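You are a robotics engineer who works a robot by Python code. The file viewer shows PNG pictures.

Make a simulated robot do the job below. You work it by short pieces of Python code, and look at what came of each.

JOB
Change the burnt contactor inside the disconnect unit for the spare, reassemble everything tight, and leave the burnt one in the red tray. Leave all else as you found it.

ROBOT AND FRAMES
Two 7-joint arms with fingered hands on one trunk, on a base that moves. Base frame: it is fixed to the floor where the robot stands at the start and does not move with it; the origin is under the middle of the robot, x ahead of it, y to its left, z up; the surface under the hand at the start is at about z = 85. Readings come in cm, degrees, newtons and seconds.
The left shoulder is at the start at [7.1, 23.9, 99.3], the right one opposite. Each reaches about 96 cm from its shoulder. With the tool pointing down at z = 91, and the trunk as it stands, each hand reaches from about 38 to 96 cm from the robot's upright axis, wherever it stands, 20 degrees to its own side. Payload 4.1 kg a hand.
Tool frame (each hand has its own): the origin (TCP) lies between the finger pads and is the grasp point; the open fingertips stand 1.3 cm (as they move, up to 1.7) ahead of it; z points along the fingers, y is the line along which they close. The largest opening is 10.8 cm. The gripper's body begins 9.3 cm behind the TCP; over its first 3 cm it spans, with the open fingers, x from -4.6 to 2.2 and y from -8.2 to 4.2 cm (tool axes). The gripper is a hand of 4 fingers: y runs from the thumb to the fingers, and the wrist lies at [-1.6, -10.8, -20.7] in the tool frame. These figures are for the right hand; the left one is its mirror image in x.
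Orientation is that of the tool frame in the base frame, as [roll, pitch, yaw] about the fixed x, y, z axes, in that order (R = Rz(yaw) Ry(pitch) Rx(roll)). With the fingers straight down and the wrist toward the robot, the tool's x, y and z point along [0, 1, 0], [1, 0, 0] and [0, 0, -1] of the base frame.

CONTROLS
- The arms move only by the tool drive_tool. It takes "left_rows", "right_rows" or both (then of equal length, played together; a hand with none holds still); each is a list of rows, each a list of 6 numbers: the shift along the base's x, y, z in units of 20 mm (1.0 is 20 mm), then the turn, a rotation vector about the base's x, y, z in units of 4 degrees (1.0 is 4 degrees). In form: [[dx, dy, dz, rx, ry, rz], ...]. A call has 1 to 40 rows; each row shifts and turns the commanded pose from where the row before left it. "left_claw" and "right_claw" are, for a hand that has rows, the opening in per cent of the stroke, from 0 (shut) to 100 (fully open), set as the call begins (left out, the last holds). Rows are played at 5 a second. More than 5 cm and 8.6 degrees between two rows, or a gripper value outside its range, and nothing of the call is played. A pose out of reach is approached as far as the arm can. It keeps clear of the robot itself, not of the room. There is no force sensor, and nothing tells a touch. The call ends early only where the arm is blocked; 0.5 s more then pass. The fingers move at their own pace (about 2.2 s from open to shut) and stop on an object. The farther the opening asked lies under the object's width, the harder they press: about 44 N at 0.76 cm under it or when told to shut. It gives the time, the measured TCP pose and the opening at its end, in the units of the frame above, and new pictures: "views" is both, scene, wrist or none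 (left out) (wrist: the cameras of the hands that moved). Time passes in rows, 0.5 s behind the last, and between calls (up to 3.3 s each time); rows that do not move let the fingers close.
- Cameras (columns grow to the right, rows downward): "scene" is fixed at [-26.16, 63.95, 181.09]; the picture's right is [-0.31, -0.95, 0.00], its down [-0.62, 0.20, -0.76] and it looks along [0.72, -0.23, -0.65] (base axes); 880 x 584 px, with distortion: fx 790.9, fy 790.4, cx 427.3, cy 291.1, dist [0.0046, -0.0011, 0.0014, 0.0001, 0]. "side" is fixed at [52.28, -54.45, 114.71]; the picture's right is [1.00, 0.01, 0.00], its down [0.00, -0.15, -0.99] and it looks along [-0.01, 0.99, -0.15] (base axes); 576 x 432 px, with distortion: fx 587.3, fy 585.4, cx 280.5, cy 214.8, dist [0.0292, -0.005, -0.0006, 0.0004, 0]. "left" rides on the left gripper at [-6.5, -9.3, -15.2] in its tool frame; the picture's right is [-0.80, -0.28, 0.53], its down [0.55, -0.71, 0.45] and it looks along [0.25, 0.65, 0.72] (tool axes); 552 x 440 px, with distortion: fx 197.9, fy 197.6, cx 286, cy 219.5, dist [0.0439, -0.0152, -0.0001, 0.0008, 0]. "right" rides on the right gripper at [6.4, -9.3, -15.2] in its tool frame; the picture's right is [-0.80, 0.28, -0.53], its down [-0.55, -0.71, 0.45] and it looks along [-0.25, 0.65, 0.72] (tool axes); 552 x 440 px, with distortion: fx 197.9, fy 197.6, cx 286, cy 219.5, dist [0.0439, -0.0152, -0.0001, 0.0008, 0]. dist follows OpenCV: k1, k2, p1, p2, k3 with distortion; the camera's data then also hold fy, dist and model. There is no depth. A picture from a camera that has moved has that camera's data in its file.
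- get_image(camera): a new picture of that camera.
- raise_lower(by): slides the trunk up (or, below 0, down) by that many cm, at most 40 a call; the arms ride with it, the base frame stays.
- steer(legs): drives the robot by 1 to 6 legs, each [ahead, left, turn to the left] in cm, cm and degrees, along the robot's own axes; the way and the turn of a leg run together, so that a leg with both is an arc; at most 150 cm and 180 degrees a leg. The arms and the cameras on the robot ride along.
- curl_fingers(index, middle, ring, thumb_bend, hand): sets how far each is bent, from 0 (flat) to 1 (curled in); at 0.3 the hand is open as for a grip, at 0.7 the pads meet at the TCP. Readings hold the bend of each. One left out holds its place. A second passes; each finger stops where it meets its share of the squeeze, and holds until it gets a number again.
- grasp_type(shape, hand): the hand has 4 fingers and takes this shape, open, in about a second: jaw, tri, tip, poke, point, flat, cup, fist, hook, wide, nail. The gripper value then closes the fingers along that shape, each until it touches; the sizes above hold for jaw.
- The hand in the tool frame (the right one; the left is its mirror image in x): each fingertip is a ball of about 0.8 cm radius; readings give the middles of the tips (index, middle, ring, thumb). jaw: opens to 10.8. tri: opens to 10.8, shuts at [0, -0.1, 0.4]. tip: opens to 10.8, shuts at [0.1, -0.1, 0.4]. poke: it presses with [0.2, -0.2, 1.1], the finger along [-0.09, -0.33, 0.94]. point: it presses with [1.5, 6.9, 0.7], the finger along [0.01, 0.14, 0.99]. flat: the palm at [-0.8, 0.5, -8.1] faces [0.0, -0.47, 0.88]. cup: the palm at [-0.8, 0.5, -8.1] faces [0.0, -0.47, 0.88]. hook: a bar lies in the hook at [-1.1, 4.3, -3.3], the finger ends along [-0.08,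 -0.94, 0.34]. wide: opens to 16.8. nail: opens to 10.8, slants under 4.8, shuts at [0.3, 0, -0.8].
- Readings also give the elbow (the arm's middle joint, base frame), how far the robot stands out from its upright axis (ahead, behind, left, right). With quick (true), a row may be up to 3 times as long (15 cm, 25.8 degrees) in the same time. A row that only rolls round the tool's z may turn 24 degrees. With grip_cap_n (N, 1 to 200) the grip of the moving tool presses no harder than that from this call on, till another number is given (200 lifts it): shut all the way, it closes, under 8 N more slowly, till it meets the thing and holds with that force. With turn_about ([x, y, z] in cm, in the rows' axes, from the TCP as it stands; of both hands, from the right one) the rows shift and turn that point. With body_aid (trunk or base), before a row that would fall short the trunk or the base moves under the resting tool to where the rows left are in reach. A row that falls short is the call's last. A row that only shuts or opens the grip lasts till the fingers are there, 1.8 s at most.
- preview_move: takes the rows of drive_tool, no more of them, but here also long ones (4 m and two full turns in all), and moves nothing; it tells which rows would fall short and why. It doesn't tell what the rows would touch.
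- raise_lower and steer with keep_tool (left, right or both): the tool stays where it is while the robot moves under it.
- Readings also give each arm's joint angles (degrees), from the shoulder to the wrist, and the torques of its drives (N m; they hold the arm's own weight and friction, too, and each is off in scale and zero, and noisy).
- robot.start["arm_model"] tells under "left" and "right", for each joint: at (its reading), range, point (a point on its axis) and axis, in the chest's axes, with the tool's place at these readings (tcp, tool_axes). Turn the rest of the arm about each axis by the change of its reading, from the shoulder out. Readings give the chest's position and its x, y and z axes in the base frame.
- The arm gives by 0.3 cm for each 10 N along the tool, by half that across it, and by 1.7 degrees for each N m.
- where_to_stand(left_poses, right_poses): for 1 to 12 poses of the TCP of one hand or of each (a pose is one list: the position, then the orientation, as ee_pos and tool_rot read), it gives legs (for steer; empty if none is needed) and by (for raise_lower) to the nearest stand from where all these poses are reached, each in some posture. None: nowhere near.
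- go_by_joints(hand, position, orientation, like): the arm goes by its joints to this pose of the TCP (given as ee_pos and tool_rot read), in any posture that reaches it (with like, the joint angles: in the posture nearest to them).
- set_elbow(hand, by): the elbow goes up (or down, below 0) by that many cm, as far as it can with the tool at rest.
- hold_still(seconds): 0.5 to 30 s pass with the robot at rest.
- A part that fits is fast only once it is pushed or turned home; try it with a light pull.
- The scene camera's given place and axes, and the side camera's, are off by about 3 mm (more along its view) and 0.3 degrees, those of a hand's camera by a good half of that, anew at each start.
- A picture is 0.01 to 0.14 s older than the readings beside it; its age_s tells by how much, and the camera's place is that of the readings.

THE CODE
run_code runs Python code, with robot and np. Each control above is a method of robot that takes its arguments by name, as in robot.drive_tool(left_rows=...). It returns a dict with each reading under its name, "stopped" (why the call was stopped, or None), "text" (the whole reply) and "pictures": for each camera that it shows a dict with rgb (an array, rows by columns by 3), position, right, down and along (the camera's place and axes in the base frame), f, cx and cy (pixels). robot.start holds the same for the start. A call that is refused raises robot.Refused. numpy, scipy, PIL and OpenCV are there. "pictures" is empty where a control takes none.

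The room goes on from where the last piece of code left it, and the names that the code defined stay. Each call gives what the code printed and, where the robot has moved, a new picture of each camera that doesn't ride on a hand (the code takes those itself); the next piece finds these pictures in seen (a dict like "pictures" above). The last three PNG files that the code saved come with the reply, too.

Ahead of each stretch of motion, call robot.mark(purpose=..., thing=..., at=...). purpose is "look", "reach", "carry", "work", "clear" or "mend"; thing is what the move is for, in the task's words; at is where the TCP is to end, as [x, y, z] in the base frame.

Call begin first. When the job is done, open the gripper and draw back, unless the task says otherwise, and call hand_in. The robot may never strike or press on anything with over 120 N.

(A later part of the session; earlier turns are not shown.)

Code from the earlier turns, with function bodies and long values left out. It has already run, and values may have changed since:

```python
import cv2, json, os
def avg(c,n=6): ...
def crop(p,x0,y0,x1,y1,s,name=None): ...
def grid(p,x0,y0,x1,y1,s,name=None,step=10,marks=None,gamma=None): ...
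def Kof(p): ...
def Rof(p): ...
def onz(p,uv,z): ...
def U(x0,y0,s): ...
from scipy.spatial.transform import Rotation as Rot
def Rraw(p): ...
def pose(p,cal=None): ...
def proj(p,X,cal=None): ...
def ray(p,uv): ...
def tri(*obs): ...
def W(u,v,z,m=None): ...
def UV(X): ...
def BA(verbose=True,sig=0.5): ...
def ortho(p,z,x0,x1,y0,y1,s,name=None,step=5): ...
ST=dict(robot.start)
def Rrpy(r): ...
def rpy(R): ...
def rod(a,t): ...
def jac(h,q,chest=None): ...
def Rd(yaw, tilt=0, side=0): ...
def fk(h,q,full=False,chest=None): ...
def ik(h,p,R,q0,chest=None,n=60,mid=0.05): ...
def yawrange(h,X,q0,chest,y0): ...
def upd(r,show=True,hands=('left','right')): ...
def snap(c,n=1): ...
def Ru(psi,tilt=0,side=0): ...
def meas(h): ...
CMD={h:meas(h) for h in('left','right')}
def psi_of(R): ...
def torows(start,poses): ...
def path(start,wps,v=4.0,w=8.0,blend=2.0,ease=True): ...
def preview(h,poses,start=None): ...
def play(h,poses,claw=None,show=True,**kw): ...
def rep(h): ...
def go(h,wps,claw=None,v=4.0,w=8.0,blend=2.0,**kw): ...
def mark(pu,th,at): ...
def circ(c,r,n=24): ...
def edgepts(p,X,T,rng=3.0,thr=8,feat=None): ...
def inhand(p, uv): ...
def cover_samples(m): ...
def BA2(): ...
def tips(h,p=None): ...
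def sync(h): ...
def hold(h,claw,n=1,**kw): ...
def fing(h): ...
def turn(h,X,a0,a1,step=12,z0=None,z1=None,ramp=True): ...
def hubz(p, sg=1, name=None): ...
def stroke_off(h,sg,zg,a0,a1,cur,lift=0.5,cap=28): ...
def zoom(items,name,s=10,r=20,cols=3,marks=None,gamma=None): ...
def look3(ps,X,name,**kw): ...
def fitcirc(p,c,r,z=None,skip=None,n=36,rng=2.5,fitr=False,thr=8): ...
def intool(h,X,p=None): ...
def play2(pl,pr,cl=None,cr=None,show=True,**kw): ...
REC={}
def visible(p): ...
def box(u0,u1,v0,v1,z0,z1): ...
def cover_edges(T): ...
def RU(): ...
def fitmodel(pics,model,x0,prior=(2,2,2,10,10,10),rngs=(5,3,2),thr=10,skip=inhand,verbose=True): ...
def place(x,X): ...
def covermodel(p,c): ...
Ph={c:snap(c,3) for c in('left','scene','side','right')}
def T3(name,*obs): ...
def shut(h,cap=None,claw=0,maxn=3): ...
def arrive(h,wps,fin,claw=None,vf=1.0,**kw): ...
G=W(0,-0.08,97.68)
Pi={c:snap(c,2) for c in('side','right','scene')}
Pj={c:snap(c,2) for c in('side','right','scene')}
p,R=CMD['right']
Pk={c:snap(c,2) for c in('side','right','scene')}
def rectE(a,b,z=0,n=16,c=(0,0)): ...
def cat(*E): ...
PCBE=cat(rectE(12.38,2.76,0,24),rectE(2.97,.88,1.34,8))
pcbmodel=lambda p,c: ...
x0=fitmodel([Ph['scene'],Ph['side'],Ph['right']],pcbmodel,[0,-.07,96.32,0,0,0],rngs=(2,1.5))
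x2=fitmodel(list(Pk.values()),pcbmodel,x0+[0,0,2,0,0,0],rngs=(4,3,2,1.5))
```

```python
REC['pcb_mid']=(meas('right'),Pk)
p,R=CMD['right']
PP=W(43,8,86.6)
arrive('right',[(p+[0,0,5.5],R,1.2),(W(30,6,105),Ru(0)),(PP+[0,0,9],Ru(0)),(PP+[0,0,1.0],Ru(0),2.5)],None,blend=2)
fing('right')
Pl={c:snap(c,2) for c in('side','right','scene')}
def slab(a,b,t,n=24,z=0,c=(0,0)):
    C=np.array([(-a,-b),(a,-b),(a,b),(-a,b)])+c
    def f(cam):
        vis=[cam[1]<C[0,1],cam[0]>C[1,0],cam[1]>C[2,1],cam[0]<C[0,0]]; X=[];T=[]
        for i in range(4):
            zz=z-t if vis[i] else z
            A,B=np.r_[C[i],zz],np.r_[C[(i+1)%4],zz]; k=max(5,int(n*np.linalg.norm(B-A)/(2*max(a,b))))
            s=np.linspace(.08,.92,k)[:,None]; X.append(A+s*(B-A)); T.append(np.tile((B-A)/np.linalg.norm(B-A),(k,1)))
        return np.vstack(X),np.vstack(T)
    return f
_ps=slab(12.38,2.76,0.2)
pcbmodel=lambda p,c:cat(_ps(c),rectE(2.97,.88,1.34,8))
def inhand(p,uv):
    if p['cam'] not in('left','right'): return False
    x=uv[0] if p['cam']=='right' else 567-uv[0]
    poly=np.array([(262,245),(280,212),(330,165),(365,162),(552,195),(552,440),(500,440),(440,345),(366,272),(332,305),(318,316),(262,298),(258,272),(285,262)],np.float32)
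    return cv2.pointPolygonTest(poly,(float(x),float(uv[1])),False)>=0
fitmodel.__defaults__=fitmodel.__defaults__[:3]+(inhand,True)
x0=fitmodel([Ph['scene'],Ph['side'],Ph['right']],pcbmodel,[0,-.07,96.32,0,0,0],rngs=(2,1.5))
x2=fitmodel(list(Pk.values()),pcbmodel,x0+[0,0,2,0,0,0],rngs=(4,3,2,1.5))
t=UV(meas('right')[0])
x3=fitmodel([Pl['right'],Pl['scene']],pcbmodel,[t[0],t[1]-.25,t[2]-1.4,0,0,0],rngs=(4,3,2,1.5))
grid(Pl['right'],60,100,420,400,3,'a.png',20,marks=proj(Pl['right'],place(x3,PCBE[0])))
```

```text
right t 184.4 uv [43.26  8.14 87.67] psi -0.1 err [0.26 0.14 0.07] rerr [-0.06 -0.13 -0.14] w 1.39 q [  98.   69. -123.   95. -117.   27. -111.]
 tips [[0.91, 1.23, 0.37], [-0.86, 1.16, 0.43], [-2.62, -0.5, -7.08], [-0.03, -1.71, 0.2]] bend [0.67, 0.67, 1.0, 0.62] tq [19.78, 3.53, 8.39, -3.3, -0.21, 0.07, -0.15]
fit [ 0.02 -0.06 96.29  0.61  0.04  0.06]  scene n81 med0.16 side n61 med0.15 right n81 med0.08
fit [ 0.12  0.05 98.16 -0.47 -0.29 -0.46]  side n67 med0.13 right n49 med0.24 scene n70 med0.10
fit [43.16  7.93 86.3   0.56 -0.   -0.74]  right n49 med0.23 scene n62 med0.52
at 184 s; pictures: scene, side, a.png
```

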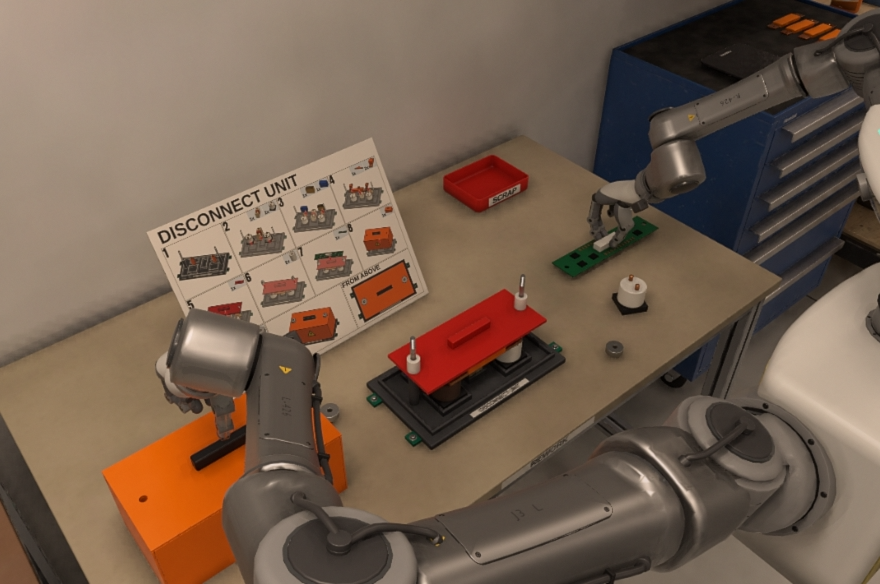

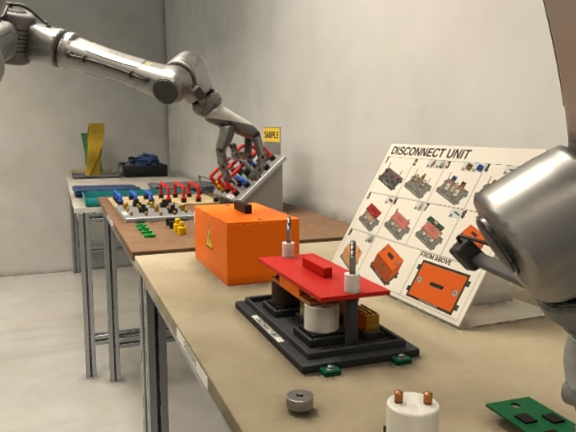

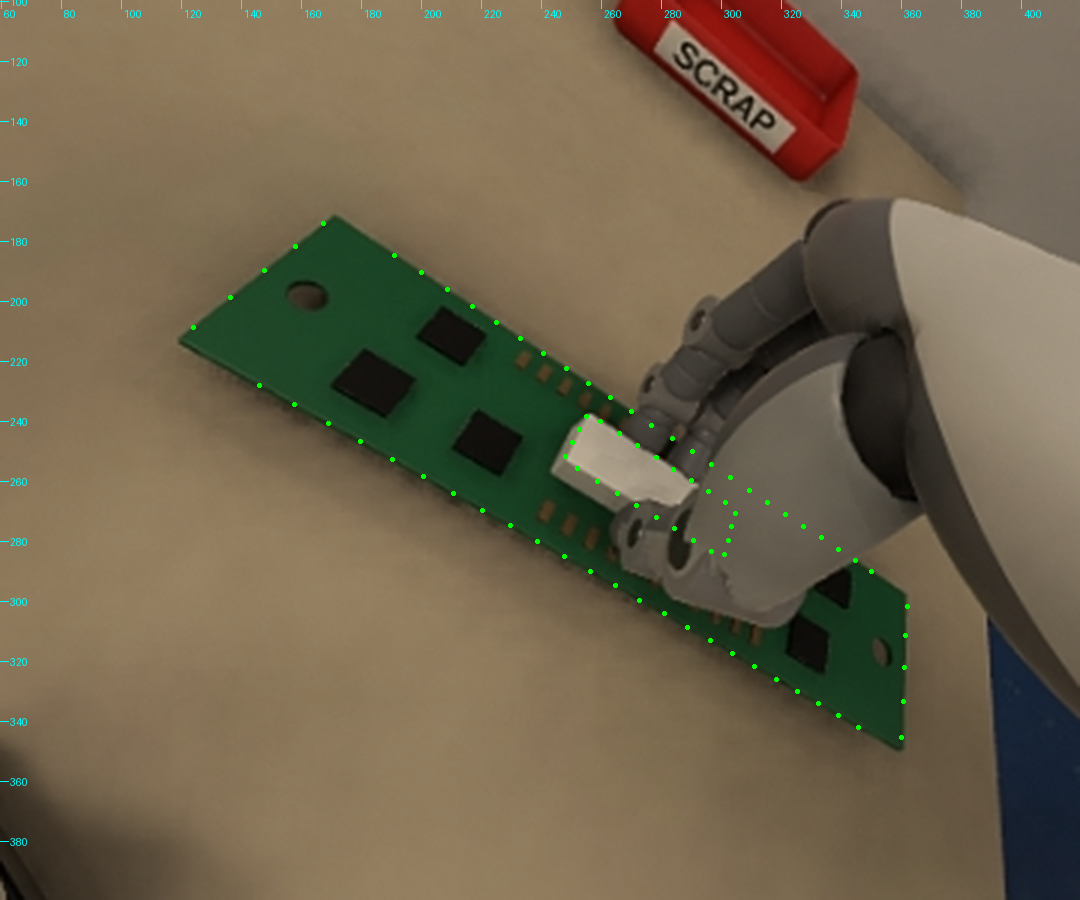

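```python
p,R=CMD['right']
go('right',[(p+[0,0,-1.12],R)],v=0.5,blend=0); fing('right')
REC['pcb_tab_held']=(meas('right'),snap('right',2))
mark('clear','circuit board',PP+[0,0,6])
hold('right',32,n=3)
REC['pcb_tab']=(meas('right'),snap('right',2))
mkS=np.vstack([circ(W(s*11.22,0,z),.95,10) for s in(-1,1) for z in(93.6,96.1)])
zoom([(Pl[c],proj(Pl[c],W(s*11.22,0,95))[0]) for c in('side','scene') for s in(-1,1)],'a.png',r=20,s=10,cols=2,marks=mkS)
sync('right'); p,R=CMD['right']
G=W(11.22,0,95.5)
mark('reach','right spacer',G)
arrive('right',[(p+[0,0,4],R,2),(W(30,5,102),Ru(0)),(W(13,0,104),Ru(0)),(G+[0,0,5.5],Ru(0),2.5)],None,claw=38)
Pm={c:snap(c,2) for c in('side','right','scene')}
grid(Pm['right'],60,100,420,400,3,'b.png',20,marks=proj(Pm['right'],mkS))
```

```text
right t 186.3 uv [43.24  8.11 86.55] psi -0.1 err [0.24 0.11 0.07] rerr [-0.24 -0.2  -0.14] w 1.39 q [  96.   68. -122.   95. -119.   27. -109.]
 tips [[0.91, 1.23, 0.37], [-0.86, 1.16, 0.43], [-2.62, -0.5, -7.08], [-0.03, -1.71, 0.2]] bend [0.67, 0.67, 1.0, 0.62] tq [19.25, 3.11, 8.64, -3.03, -0.2, 0.03, -0.16]
right t 188.4 uv [43.07  8.14 86.48] psi -0.1 err [0.07 0.14 0.  ] rerr [-0.21 -0.29 -0.14] w 3.45 q [  96.   68. -122.   95. -119.   27. -109.]
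right t 192.2 uv [ 11.61   0.02 101.02] psi 0.3 err [0.39 0.02 0.02] rerr [0.06 0.13 0.26] w 4.12 q [ 118.   41. -110.  109. -107.   57.  -80.]
at 192 s; pictures: scene, side, a.png, b.png
```

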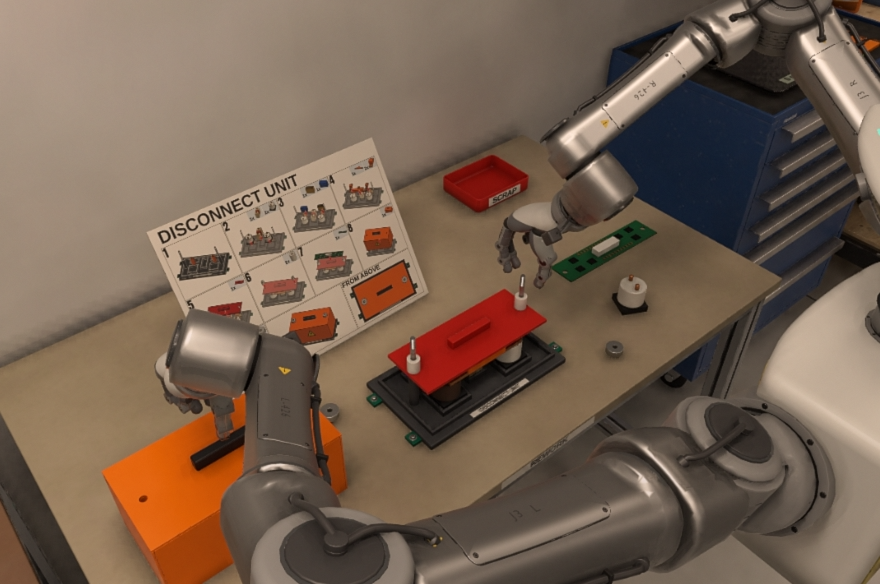

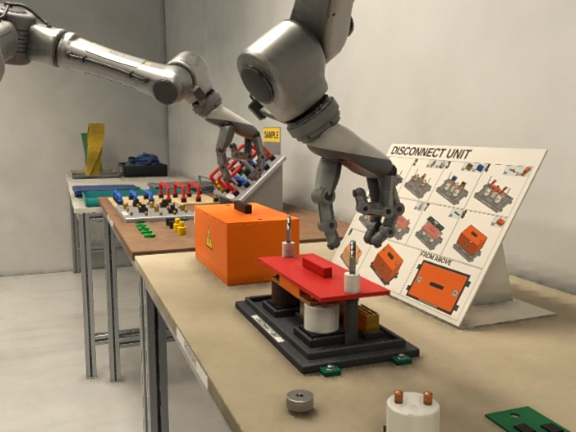

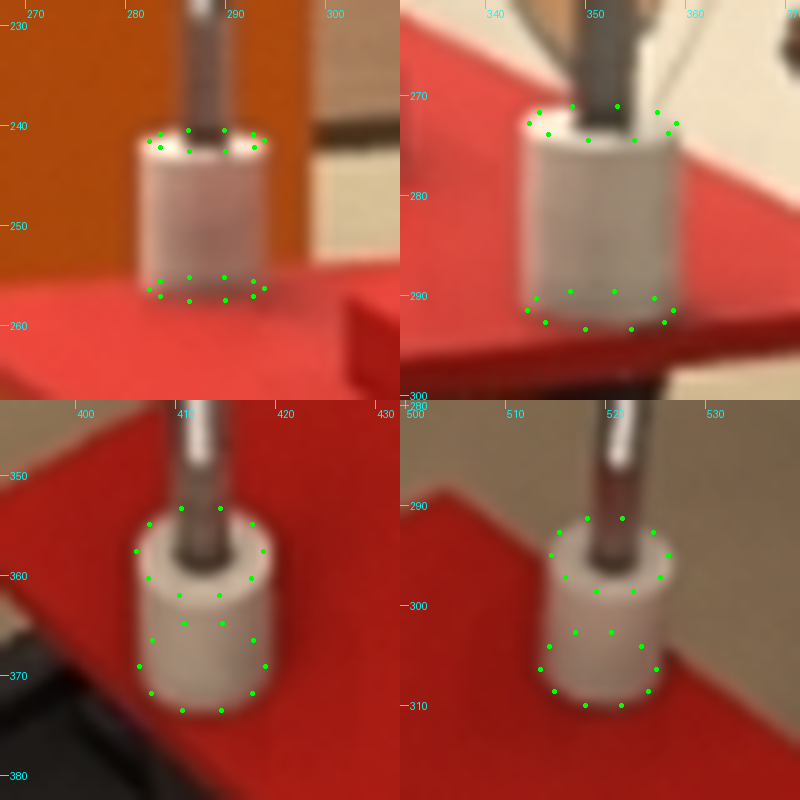

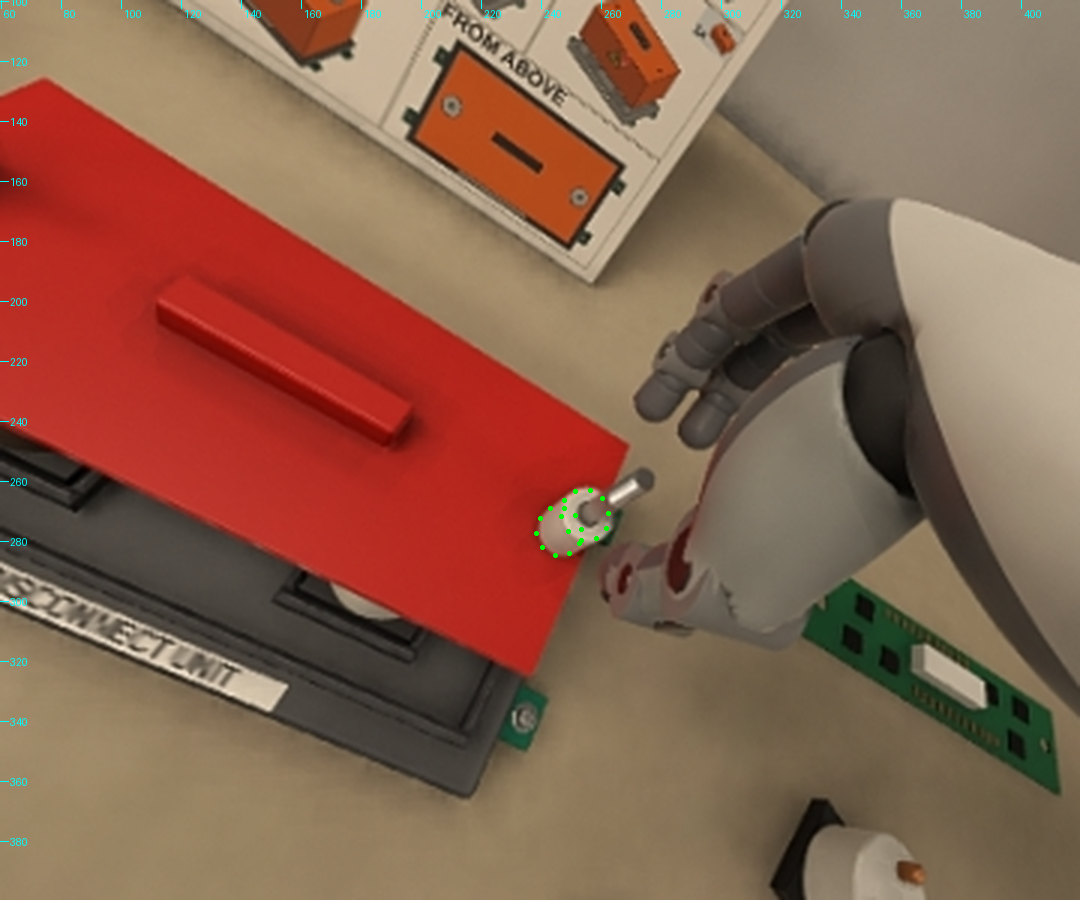

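```python
sync('right'); go('right',[(G+[0,0,2.5],Ru(0)),(G,Ru(0))],v=1.6,blend=0)
shut('right',12)
REC['spR_on']=(meas('right'),{c:snap(c,2) for c in('side','right')})
SPR=W(22.5,3,86.9)
mark('carry','right spacer',SPR)
p,R=CMD['right']
go('right',[(p+[0,0,8.3],R)],v=1.2,blend=1); fing('right')
Pn={c:snap(c,2) for c in('side','right','scene')}
zoom([(REC['spR_on'][1]['right'],(278,262)),(Pn['right'],(278,262)),(Pn['side'],proj(Pn['side'],meas('right')[0])[0]+[0,10])],'a.png',r=26,s=9)
```

```text
right t 193.6 uv [10.81  0.11 95.54] psi -0.2 err [-0.41  0.11  0.04] rerr [ 0.06  0.13 -0.24] w 4.12 q [ 113.   37. -111.  108. -114.   57.  -74.]
right t 196.4 uv [10.77  0.15 95.56] psi -0.2 err [-0.45  0.15  0.06] rerr [ 0.09  0.04 -0.24] w 1.06 q [ 113.   37. -111.  108. -114.   57.  -74.]
 tips [[0.85, 0.57, 0.3], [-0.97, 1.28, 0.48], [-2.72, -0.54, -6.98], [-0.03, -1.6, 0.31]] bend [0.71, 0.66, 1.0, 0.64] tq [20.14, 6.2, 7.82, -3.09, -0.26, 0.6, -0.22]
right t 198.5 uv [ 10.75  -0.01 103.92] psi -0.2 err [-0.47 -0.01  0.12] rerr [-0.    0.   -0.24] w 0.91 q [ 120.   42. -108.  108. -103.   58.  -83.]
 tips [[0.93, 0.59, 0.51], [-0.86, 1.15, 0.37], [-2.64, -0.36, -7.15], [-0.03, -1.6, 0.31]] bend [0.7, 0.67, 1.0, 0.64] tq [19.08, 5.99, 7.67, -5.05, -0.52, 0.29, -0.19]
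at 198 s; pictures: scene, side, a.png
```

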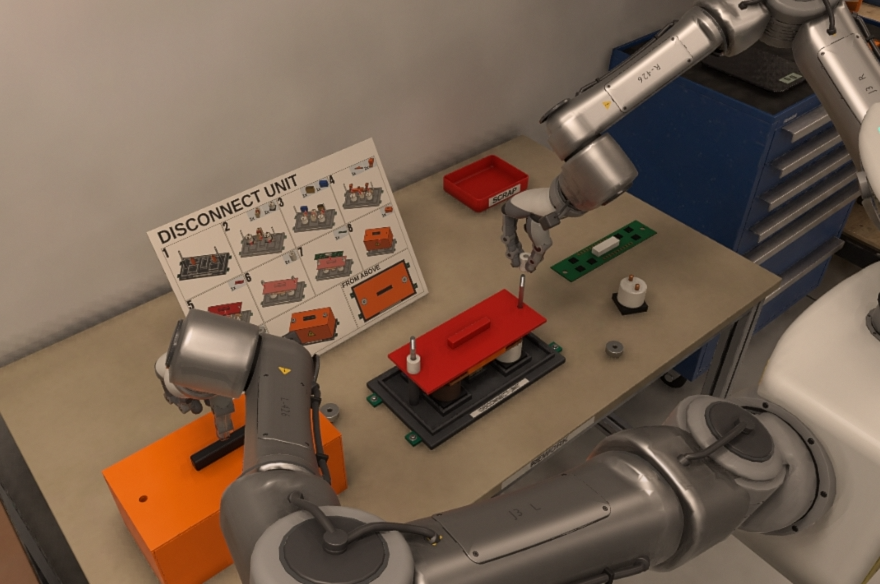

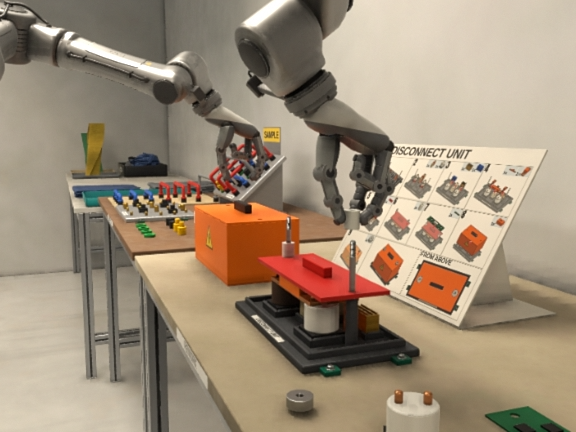

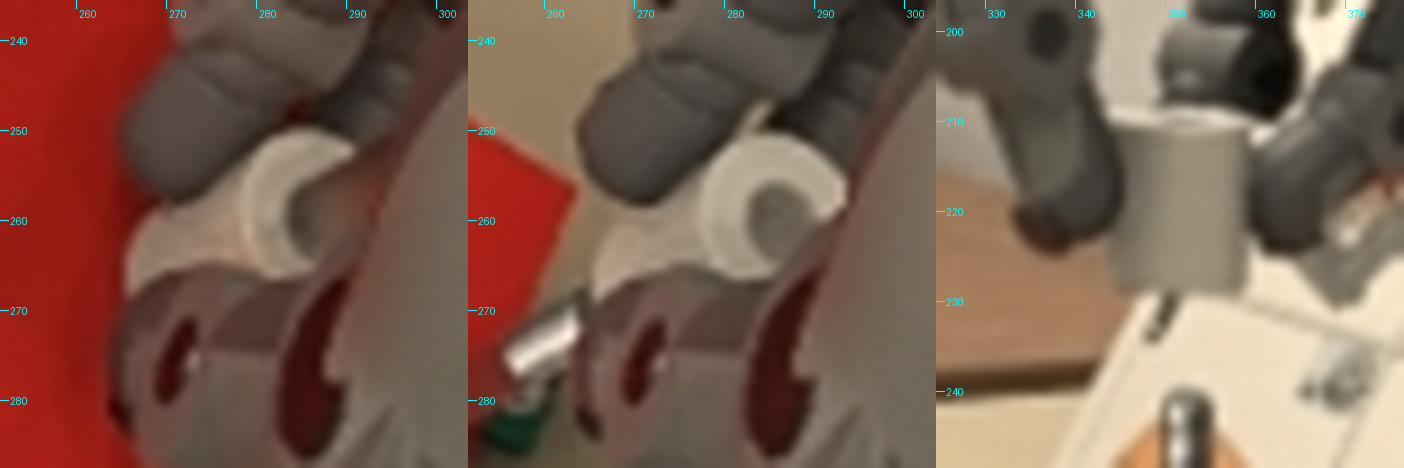

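```python
def arrive(h,wps,fin,claw=None,vf=1.0,settle=2,**kw):
    poses=path(CMD[h],wps,blend=kw.pop('blend',1.5),**kw)
    r=robot.preview_move(**{h+'_rows':torows(CMD[h],poses[:40])})
    if 'every row' not in r['text']: print(r['text']); return False
    play(h,poses+[poses[-1]]*(settle if fin is None else 1),claw)
    if ST.get('stopped'): return False
    if fin is not None: sync(h); go(h,[fin],v=vf,blend=0)
    return True
sync('right'); p,R=CMD['right']
SPR=W(22.5,3,86.95)
arrive('right',[(W(21.5,2.5,103),Ru(0)),(SPR+[0,0,6],Ru(0)),(SPR+[0,0,0.9],Ru(0),2.0)],(SPR,Ru(0)),vf=0.5)
fing('right')
Pn={c:snap(c,2) for c in('side','right','scene')}
look3([Pn['right'],Pn['side'],Pn['scene']],SPR-[0,0,.7],'a.png',r=26,s=9,marks=np.vstack([circ(W(22.9,3,z),1,10) for z in(85,87.45)]))
```

```text
right t 201.2 uv [22.77  3.13 87.8 ] psi -0.2 err [ 0.27  0.13 -0.05] rerr [ 0.09  0.04 -0.24] w 1.02 q [ 102.   48. -116.  108. -128.   50.  -77.]
right t 202.1 uv [22.31  2.98 86.99] psi 0.3 err [-0.19 -0.02  0.04] rerr [-0.17  0.15  0.26] w 1.03 q [ 101.   47. -115.  108. -129.   50.  -77.]
 tips [[0.83, 0.65, 0.35], [-0.86, 1.15, 0.37], [-2.64, -0.36, -7.15], [0.0, -1.54, 0.22]] bend [0.71, 0.67, 1.0, 0.63] tq [21.18, 5.31, 8.13, -2.42, -0.39, 0.53, -0.17]
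at 202 s; pictures: scene, side, a.png
```

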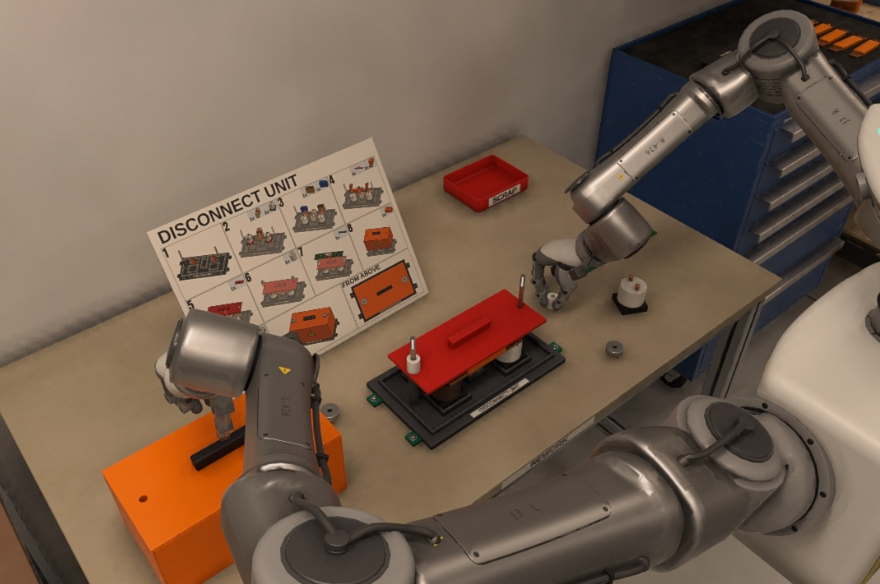

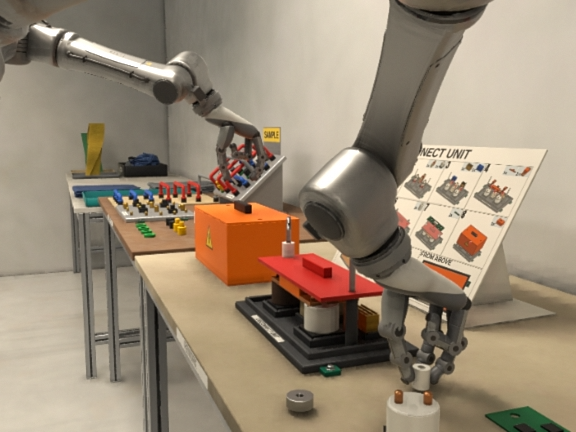

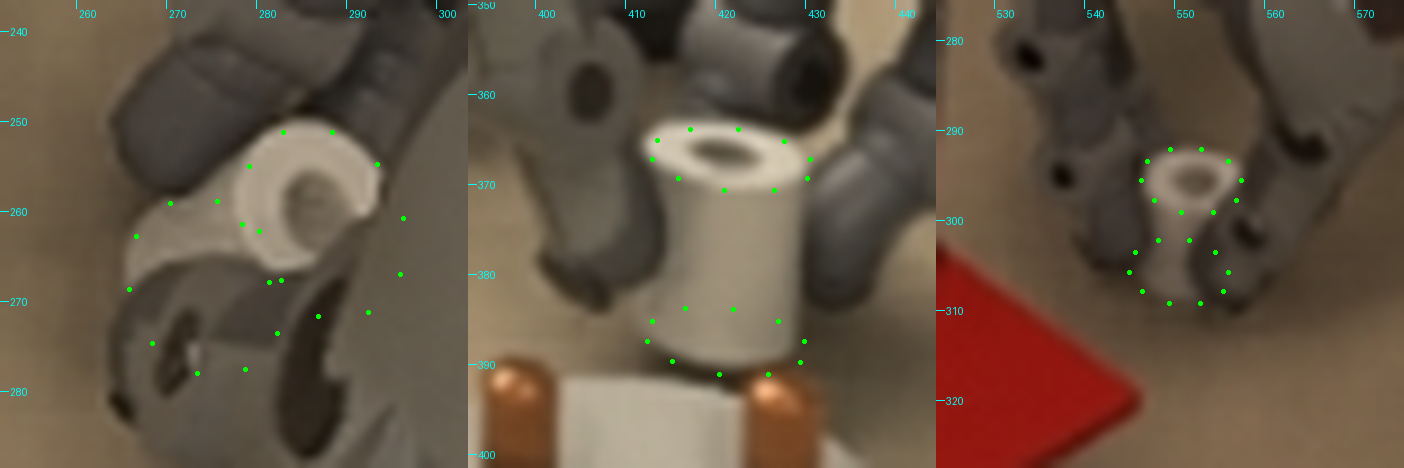

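```python
r=robot.get_image(camera='right'); print(r['pictures']['right']['position'],Pn['right']['position'])
MT={'right':np.array([6.38,-9.24,-15.17]),'left':np.array([-6.38,-9.24,-15.17])}
MR={'right':Rot.from_rotvec(np.radians([-34.22,48.08,141.36])).as_matrix(),'left':Rot.from_rotvec(np.radians([-34.22,-48.08,-141.36])).as_matrix()}
def campose(h,p=None):
    if p is None: p=dict(robot.get_image(camera=h)['pictures'][h])
    Rt=Rraw(p).T@MR[h].T; return np.array(p['position'])-Rt@MT[h],Rt
print(UV(campose('right')[0]),UV(meas('right')[0]))
p,R=CMD['right']
play('right',[(p+[0,0,-.12],R)])
mark('clear','right spacer',SPR+[0,0,8])
hold('right',34,n=3)
print(UV(campose('right')[0]))
sync('right'); p,R=CMD['right']
G=W(-11.22,0,95.5)
mark('reach','left spacer',G)
arrive('right',[(p+[0,0,4],R,2),(W(20,2,104),Ru(0)),(W(-9,0,105),Ru(0)),(G+[0,0,5.5],Ru(0),2.5),(G+[0,0,2.5],Ru(0),1.5)],None,claw=38)
print(UV(campose('right')[0]))
Pm={c:snap(c,2) for c in('side','right','scene')}
look3([Pm['right'],Pm['side'],Pm['scene']],G,'a.png',r=36,s=7,marks=np.vstack([mkS,tips('right')]))
```

```text
[ 56.89  13.09 102.07] [ 56.89  13.09 102.07]
[22.27  3.05 86.9 ] [22.31  2.98 86.99]
right t 202.8 uv [22.47  3.02 86.79] psi 0.3 err [-0.03  0.02 -0.04] rerr [-0.17  0.15  0.26] w 0.97 q [ 101.   47. -115.  108. -130.   50.  -77.]
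right t 204.5 uv [22.46  3.03 86.8 ] psi 0.3 err [-0.04  0.03 -0.03] rerr [-0.17  0.15  0.26] w 3.73 q [ 101.   47. -115.  108. -130.   50.  -77.]
[22.38  3.08 86.83]
right t 208.6 uv [-11.38   0.07  98.12] psi 0.2 err [-0.16  0.07  0.12] rerr [ 0.04 -0.09  0.16] w 4.1 q [ 118.    9. -104.   77.  -97.   62.  -82.]
[-11.22  -0.03  97.97]
at 209 s; pictures: scene, side, a.png
```

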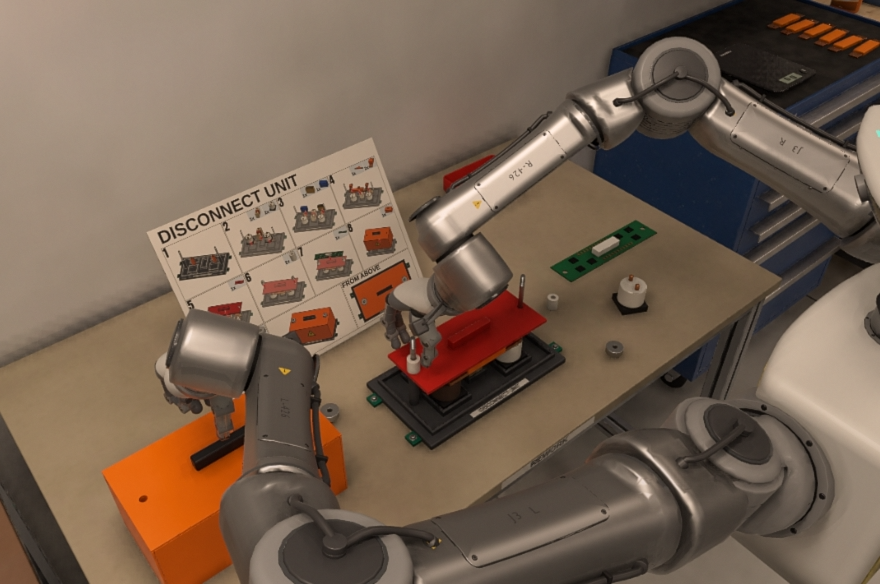

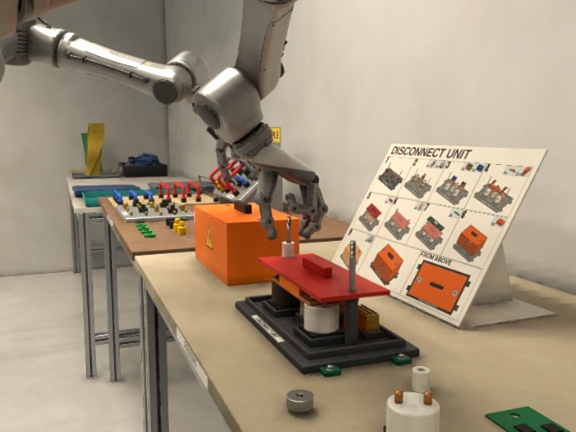

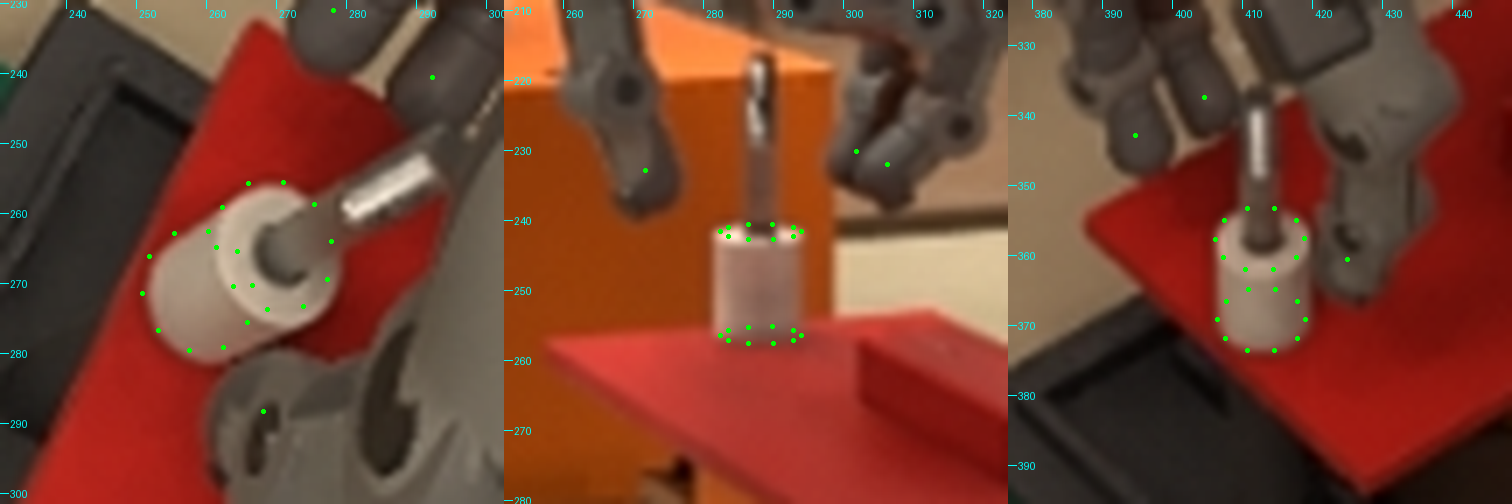

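```python
def best(h):
    a=meas(h); b=campose(h); return (a[0]+b[0])/2,Rot.from_matrix(np.array([a[1],b[1]])).mean().as_matrix()
def sync(h): CMD[h]=best(h)
def rep(h):
    p,R=best(h); pc,Rc=CMD[h]
    print(h,'t',ST['time_s'],'uv',UV(p),'psi %.1f'%psi_of(R),'err',UV(p)-UV(pc),'rerr',np.degrees(Rot.from_matrix(R@Rc.T).as_rotvec()),'w',ST[h+'_grip_width'],'q',np.round(ST[h+'_joint angles']))
go('right',[(G+(W(.08,0,0)-W(0,0,0)),Ru(0))],v=1.3,blend=0)
shut('right',12)
REC['spL_on']=(best('right'),{c:snap(c,2) for c in('side','right')})
SPL=W(22.5,11,86.9)
mark('carry','left spacer',SPL)
p,R=CMD['right']
arrive('right',[(p+[0,0,9.5],R,1.2),(W(21,10,105),Ru(0)),(SPL+[0,0,6],Ru(0)),(SPL+[0,0,0.6],Ru(0),1.6)],None)
fing('right')
Pn={c:snap(c,2) for c in('side','right','scene')}
t=UV(best('right')[0])
look3([REC['spL_on'][1]['right']],G,'b.png',r=26,s=9)
look3([Pn['right'],Pn['side'],Pn['scene']],SPL-[0,0,.3],'a.png',r=26,s=9,marks=np.vstack([circ(W(t[0],t[1]-.15,z),1,10) for z in(t[2]-1.95,t[2]+.5)]))
```

```text
right t 209.6 uv [-11.25   0.01  95.49] psi 0.2 err [-0.11  0.01 -0.01] rerr [-0.01 -0.2   0.16] w 4.1 q [ 116.    7. -105.   77.  -99.   61.  -80.]
right t 212.1 uv [-11.34   0.07  95.44] psi 0.2 err [-0.2   0.07 -0.06] rerr [ 0.02 -0.21  0.17] w 1.01 q [ 116.    7. -105.   77.  -99.   61.  -80.]
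 tips [[0.99, 0.88, 0.5], [-0.98, 1.21, 0.44], [-2.71, -0.58, -6.99], [0.06, -1.66, 0.32]] bend [0.68, 0.67, 1.0, 0.63] tq [19.6, 11.11, 7.44, -3.86, 0.12, 0.56, -0.28]
right t 218.0 uv [22.31 11.04 87.63] psi 0.1 err [-0.19  0.04  0.13] rerr [-0.02 -0.17  0.14] w 1.01 q [  99.   45. -114.   91. -119.   43.  -93.]
 tips [[1.0, 0.82, 0.5], [-0.88, 1.17, 0.45], [-2.73, -0.55, -7.14], [0.06, -1.66, 0.32]] bend [0.69, 0.67, 1.0, 0.63] tq [22.67, 6.0, 8.33, -3.11, -0.41, 0.27, -0.14]
at 218 s; pictures: scene, side, b.png, a.png
```

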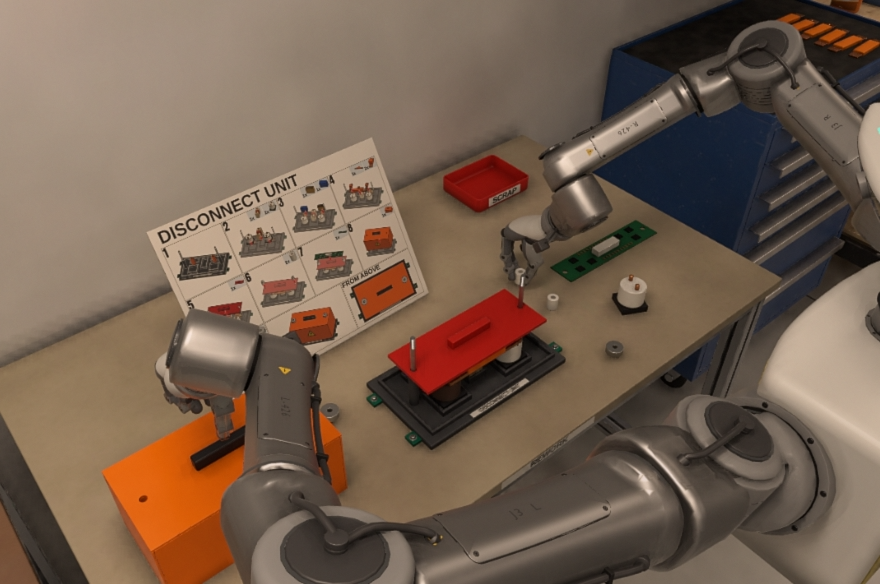

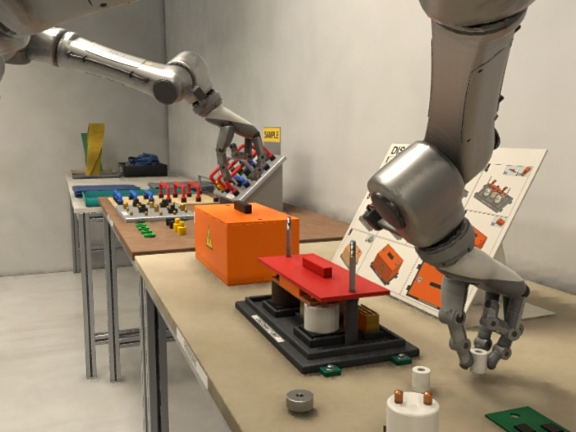

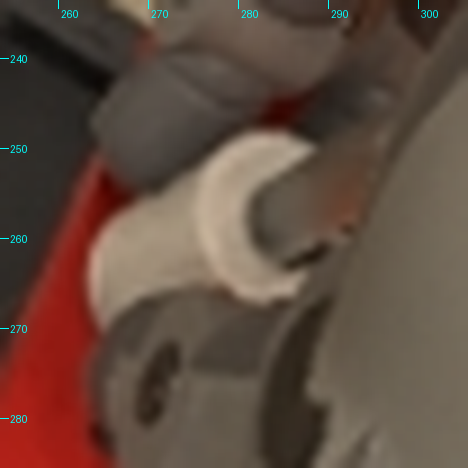

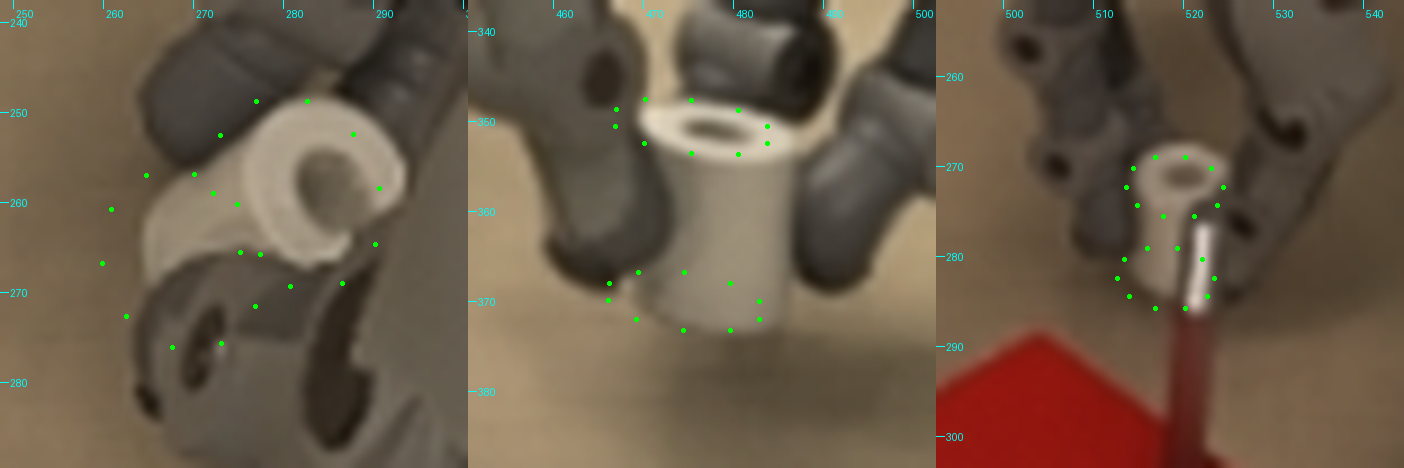

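```python
p,R=CMD['right']
go('right',[(p+[0,0,-.8],R)],v=0.4,blend=0)
mark('clear','left spacer',SPL+[0,0,8])
hold('right',34,n=3)
REC['spL_tab']=(best('right'),snap('right',2))
hb=box(-4,4,-.6,.6,93.6,94.9)
look3([Pn['side'],Pn['scene']],W(0,0,94.3),'a.png',r=32,s=8,marks=hb)
p,R=CMD['right']
G=W(0,0,95.02)
mark('reach','red shield',G)
arrive('right',[(p+[0,0,4],R,2),(W(20,9,104),Ru(0)),(W(3,0,104.5),Ru(0)),(G+[0,0,3],Ru(0),2.5)],None,claw=28)
Pm={c:snap(c,2) for c in('side','right','scene')}
look3([Pm['right']],W(0,0,94.3),'b.png',r=60,s=7,marks=hb)
```

```text
right t 218.9 uv [22.41 11.04 86.79] psi 0.1 err [-0.09  0.04  0.09] rerr [ 0.05 -0.24  0.15] w 1.01 q [  98.   44. -114.   91. -120.   43.  -92.]
right t 220.7 uv [22.42 11.03 86.8 ] psi 0.1 err [-0.08  0.03  0.1 ] rerr [ 0.03 -0.19  0.14] w 3.73 q [  98.   44. -114.   91. -120.   43.  -92.]
right t 224.2 uv [-0.12 -0.24 98.07] psi 0.2 err [-0.12 -0.24  0.05] rerr [ 0.01 -0.13  0.16] w 2.86 q [ 117.   24. -106.   96. -105.   61.  -76.]
at 224 s; pictures: scene, side, a.png, b.png
```

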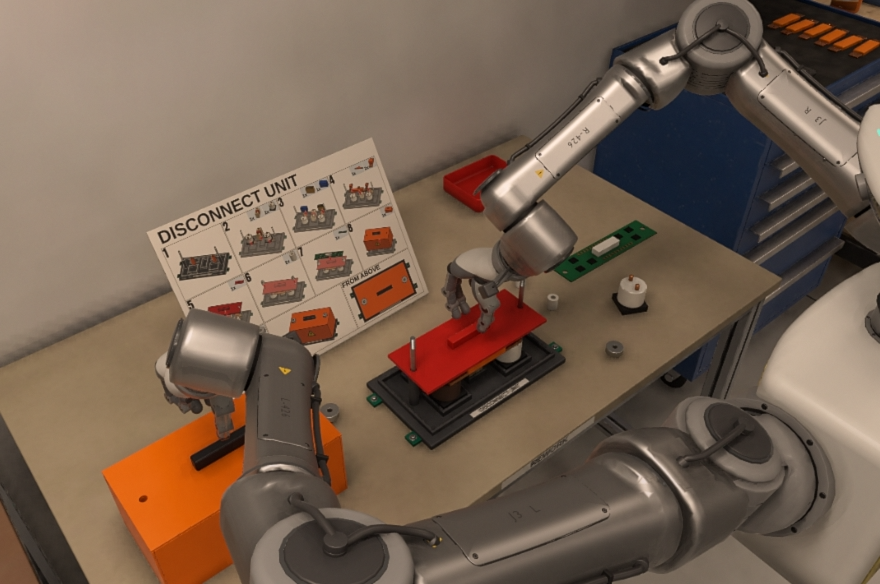

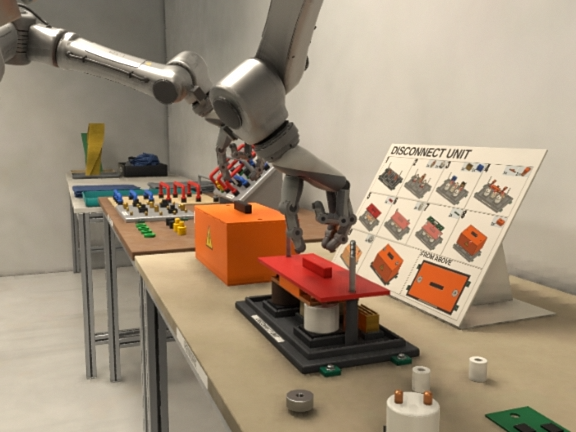

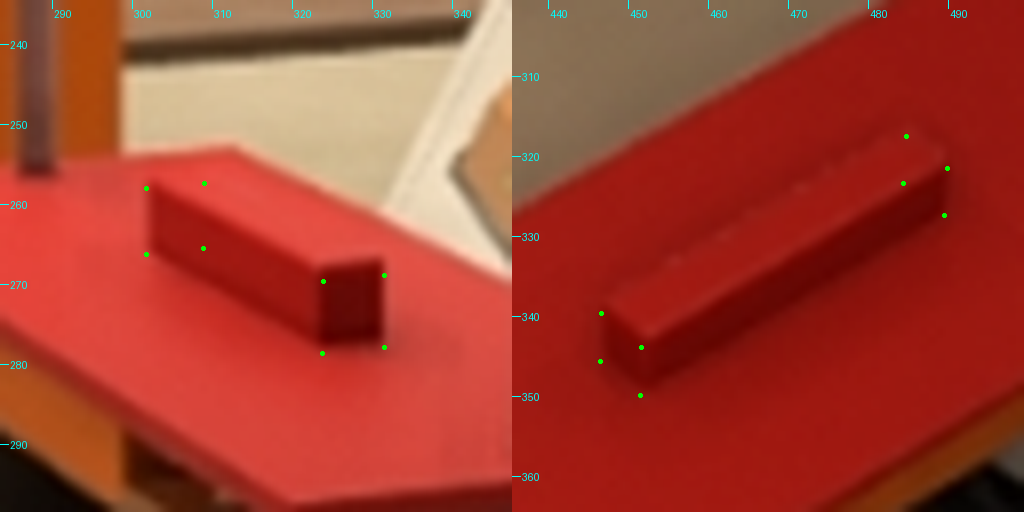

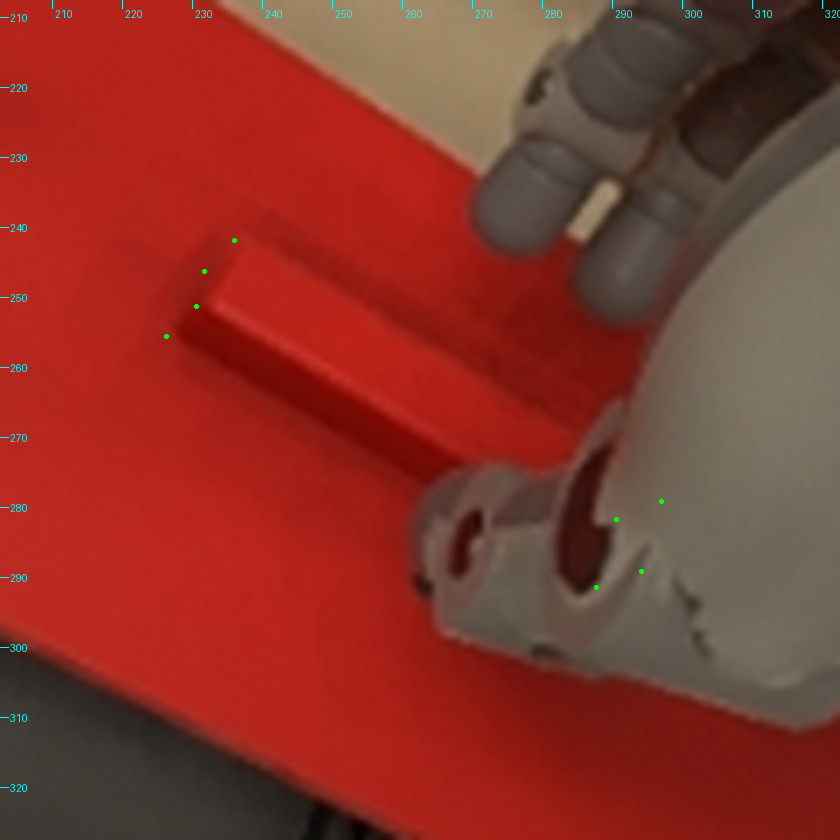

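```python
go('right',[(W(0.08,0.3,95.05),Ru(0))],v=1.3,blend=0)
shut('right',25)
Pj={c:snap(c,2) for c in('side','right','scene')}
REC['sh_on']=(best('right'),Pj)
SHP=W(40,21,86.8)
mark('carry','red shield',SHP)
p,R=CMD['right']
go('right',[(p+[0,0,4.5],R)],v=1.0,blend=1); fing('right')
Pk={c:snap(c,2) for c in('side','right','scene')}
REC['sh_mid']=(best('right'),Pk)
_ss=slab(12.38,5.0,0.4)
shmodel=lambda p,c:_ss(c)
xs0=fitmodel([Pm['scene'],Pm['side'],Pm['right']],shmodel,[0,0,93.65,0,0,0],rngs=(2,1.5))
xs2=fitmodel(list(Pk.values()),shmodel,xs0+[0,0,4.5,0,0,0],rngs=(4,3,2,1.5))
grid(Pk['right'],40,100,420,440,3,'a.png',20,marks=proj(Pk['right'],place(xs2,_ss(np.array([-6,-9,15]))[0])))
grid(Pk['side'],230,205,425,385,6,'b.png',10,gamma=.7)
```

```text
right t 225.2 uv [ 0.09  0.24 95.29] psi 0.2 err [ 0.01 -0.06  0.24] rerr [-0.01 -0.14  0.19] w 2.86 q [ 114.   22. -107.   95. -108.   60.  -74.]
right t 226.9 uv [ 0.12  0.21 95.26] psi 0.2 err [ 0.04 -0.09  0.21] rerr [ 0.   -0.16  0.18] w 0.65 q [ 114.   22. -107.   95. -108.   60.  -74.]
 tips [[0.82, 1.17, 0.42], [-0.97, 0.93, 0.42], [-2.76, -0.67, -6.6], [0.01, -1.35, 0.28]] bend [0.68, 0.68, 0.99, 0.66] tq [20.89, 9.32, 8.23, -4.34, -0.59, 0.43, -0.15]
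right t 228.6 uv [ 0.15  0.39 99.46] psi -0.0 err [ 0.07  0.09 -0.09] rerr [-0.16 -0.2  -0.01] w 0.58 q [ 118.   24. -106.   95. -103.   60.  -78.]
 tips [[0.96, 0.99, 0.38], [-0.6, 0.97, 0.37], [-2.67, -0.46, -7.05], [-0.03, -1.37, 0.29]] bend [0.68, 0.67, 1.0, 0.66] tq [23.82, 8.54, 13.27, -6.23, -0.58, -1.76, 0.25]
fit [-0.01 -0.   93.6  -0.28 -0.14 -0.13]  scene n48 med0.19 side n35 med0.14 right n50 med0.17
fit [ 0.12  0.01 98.18 -4.06  4.87 -0.04]  side n52 med0.24 right n41 med0.24 scene n32 med0.22
at 229 s; pictures: scene, side, a.png, b.png
```

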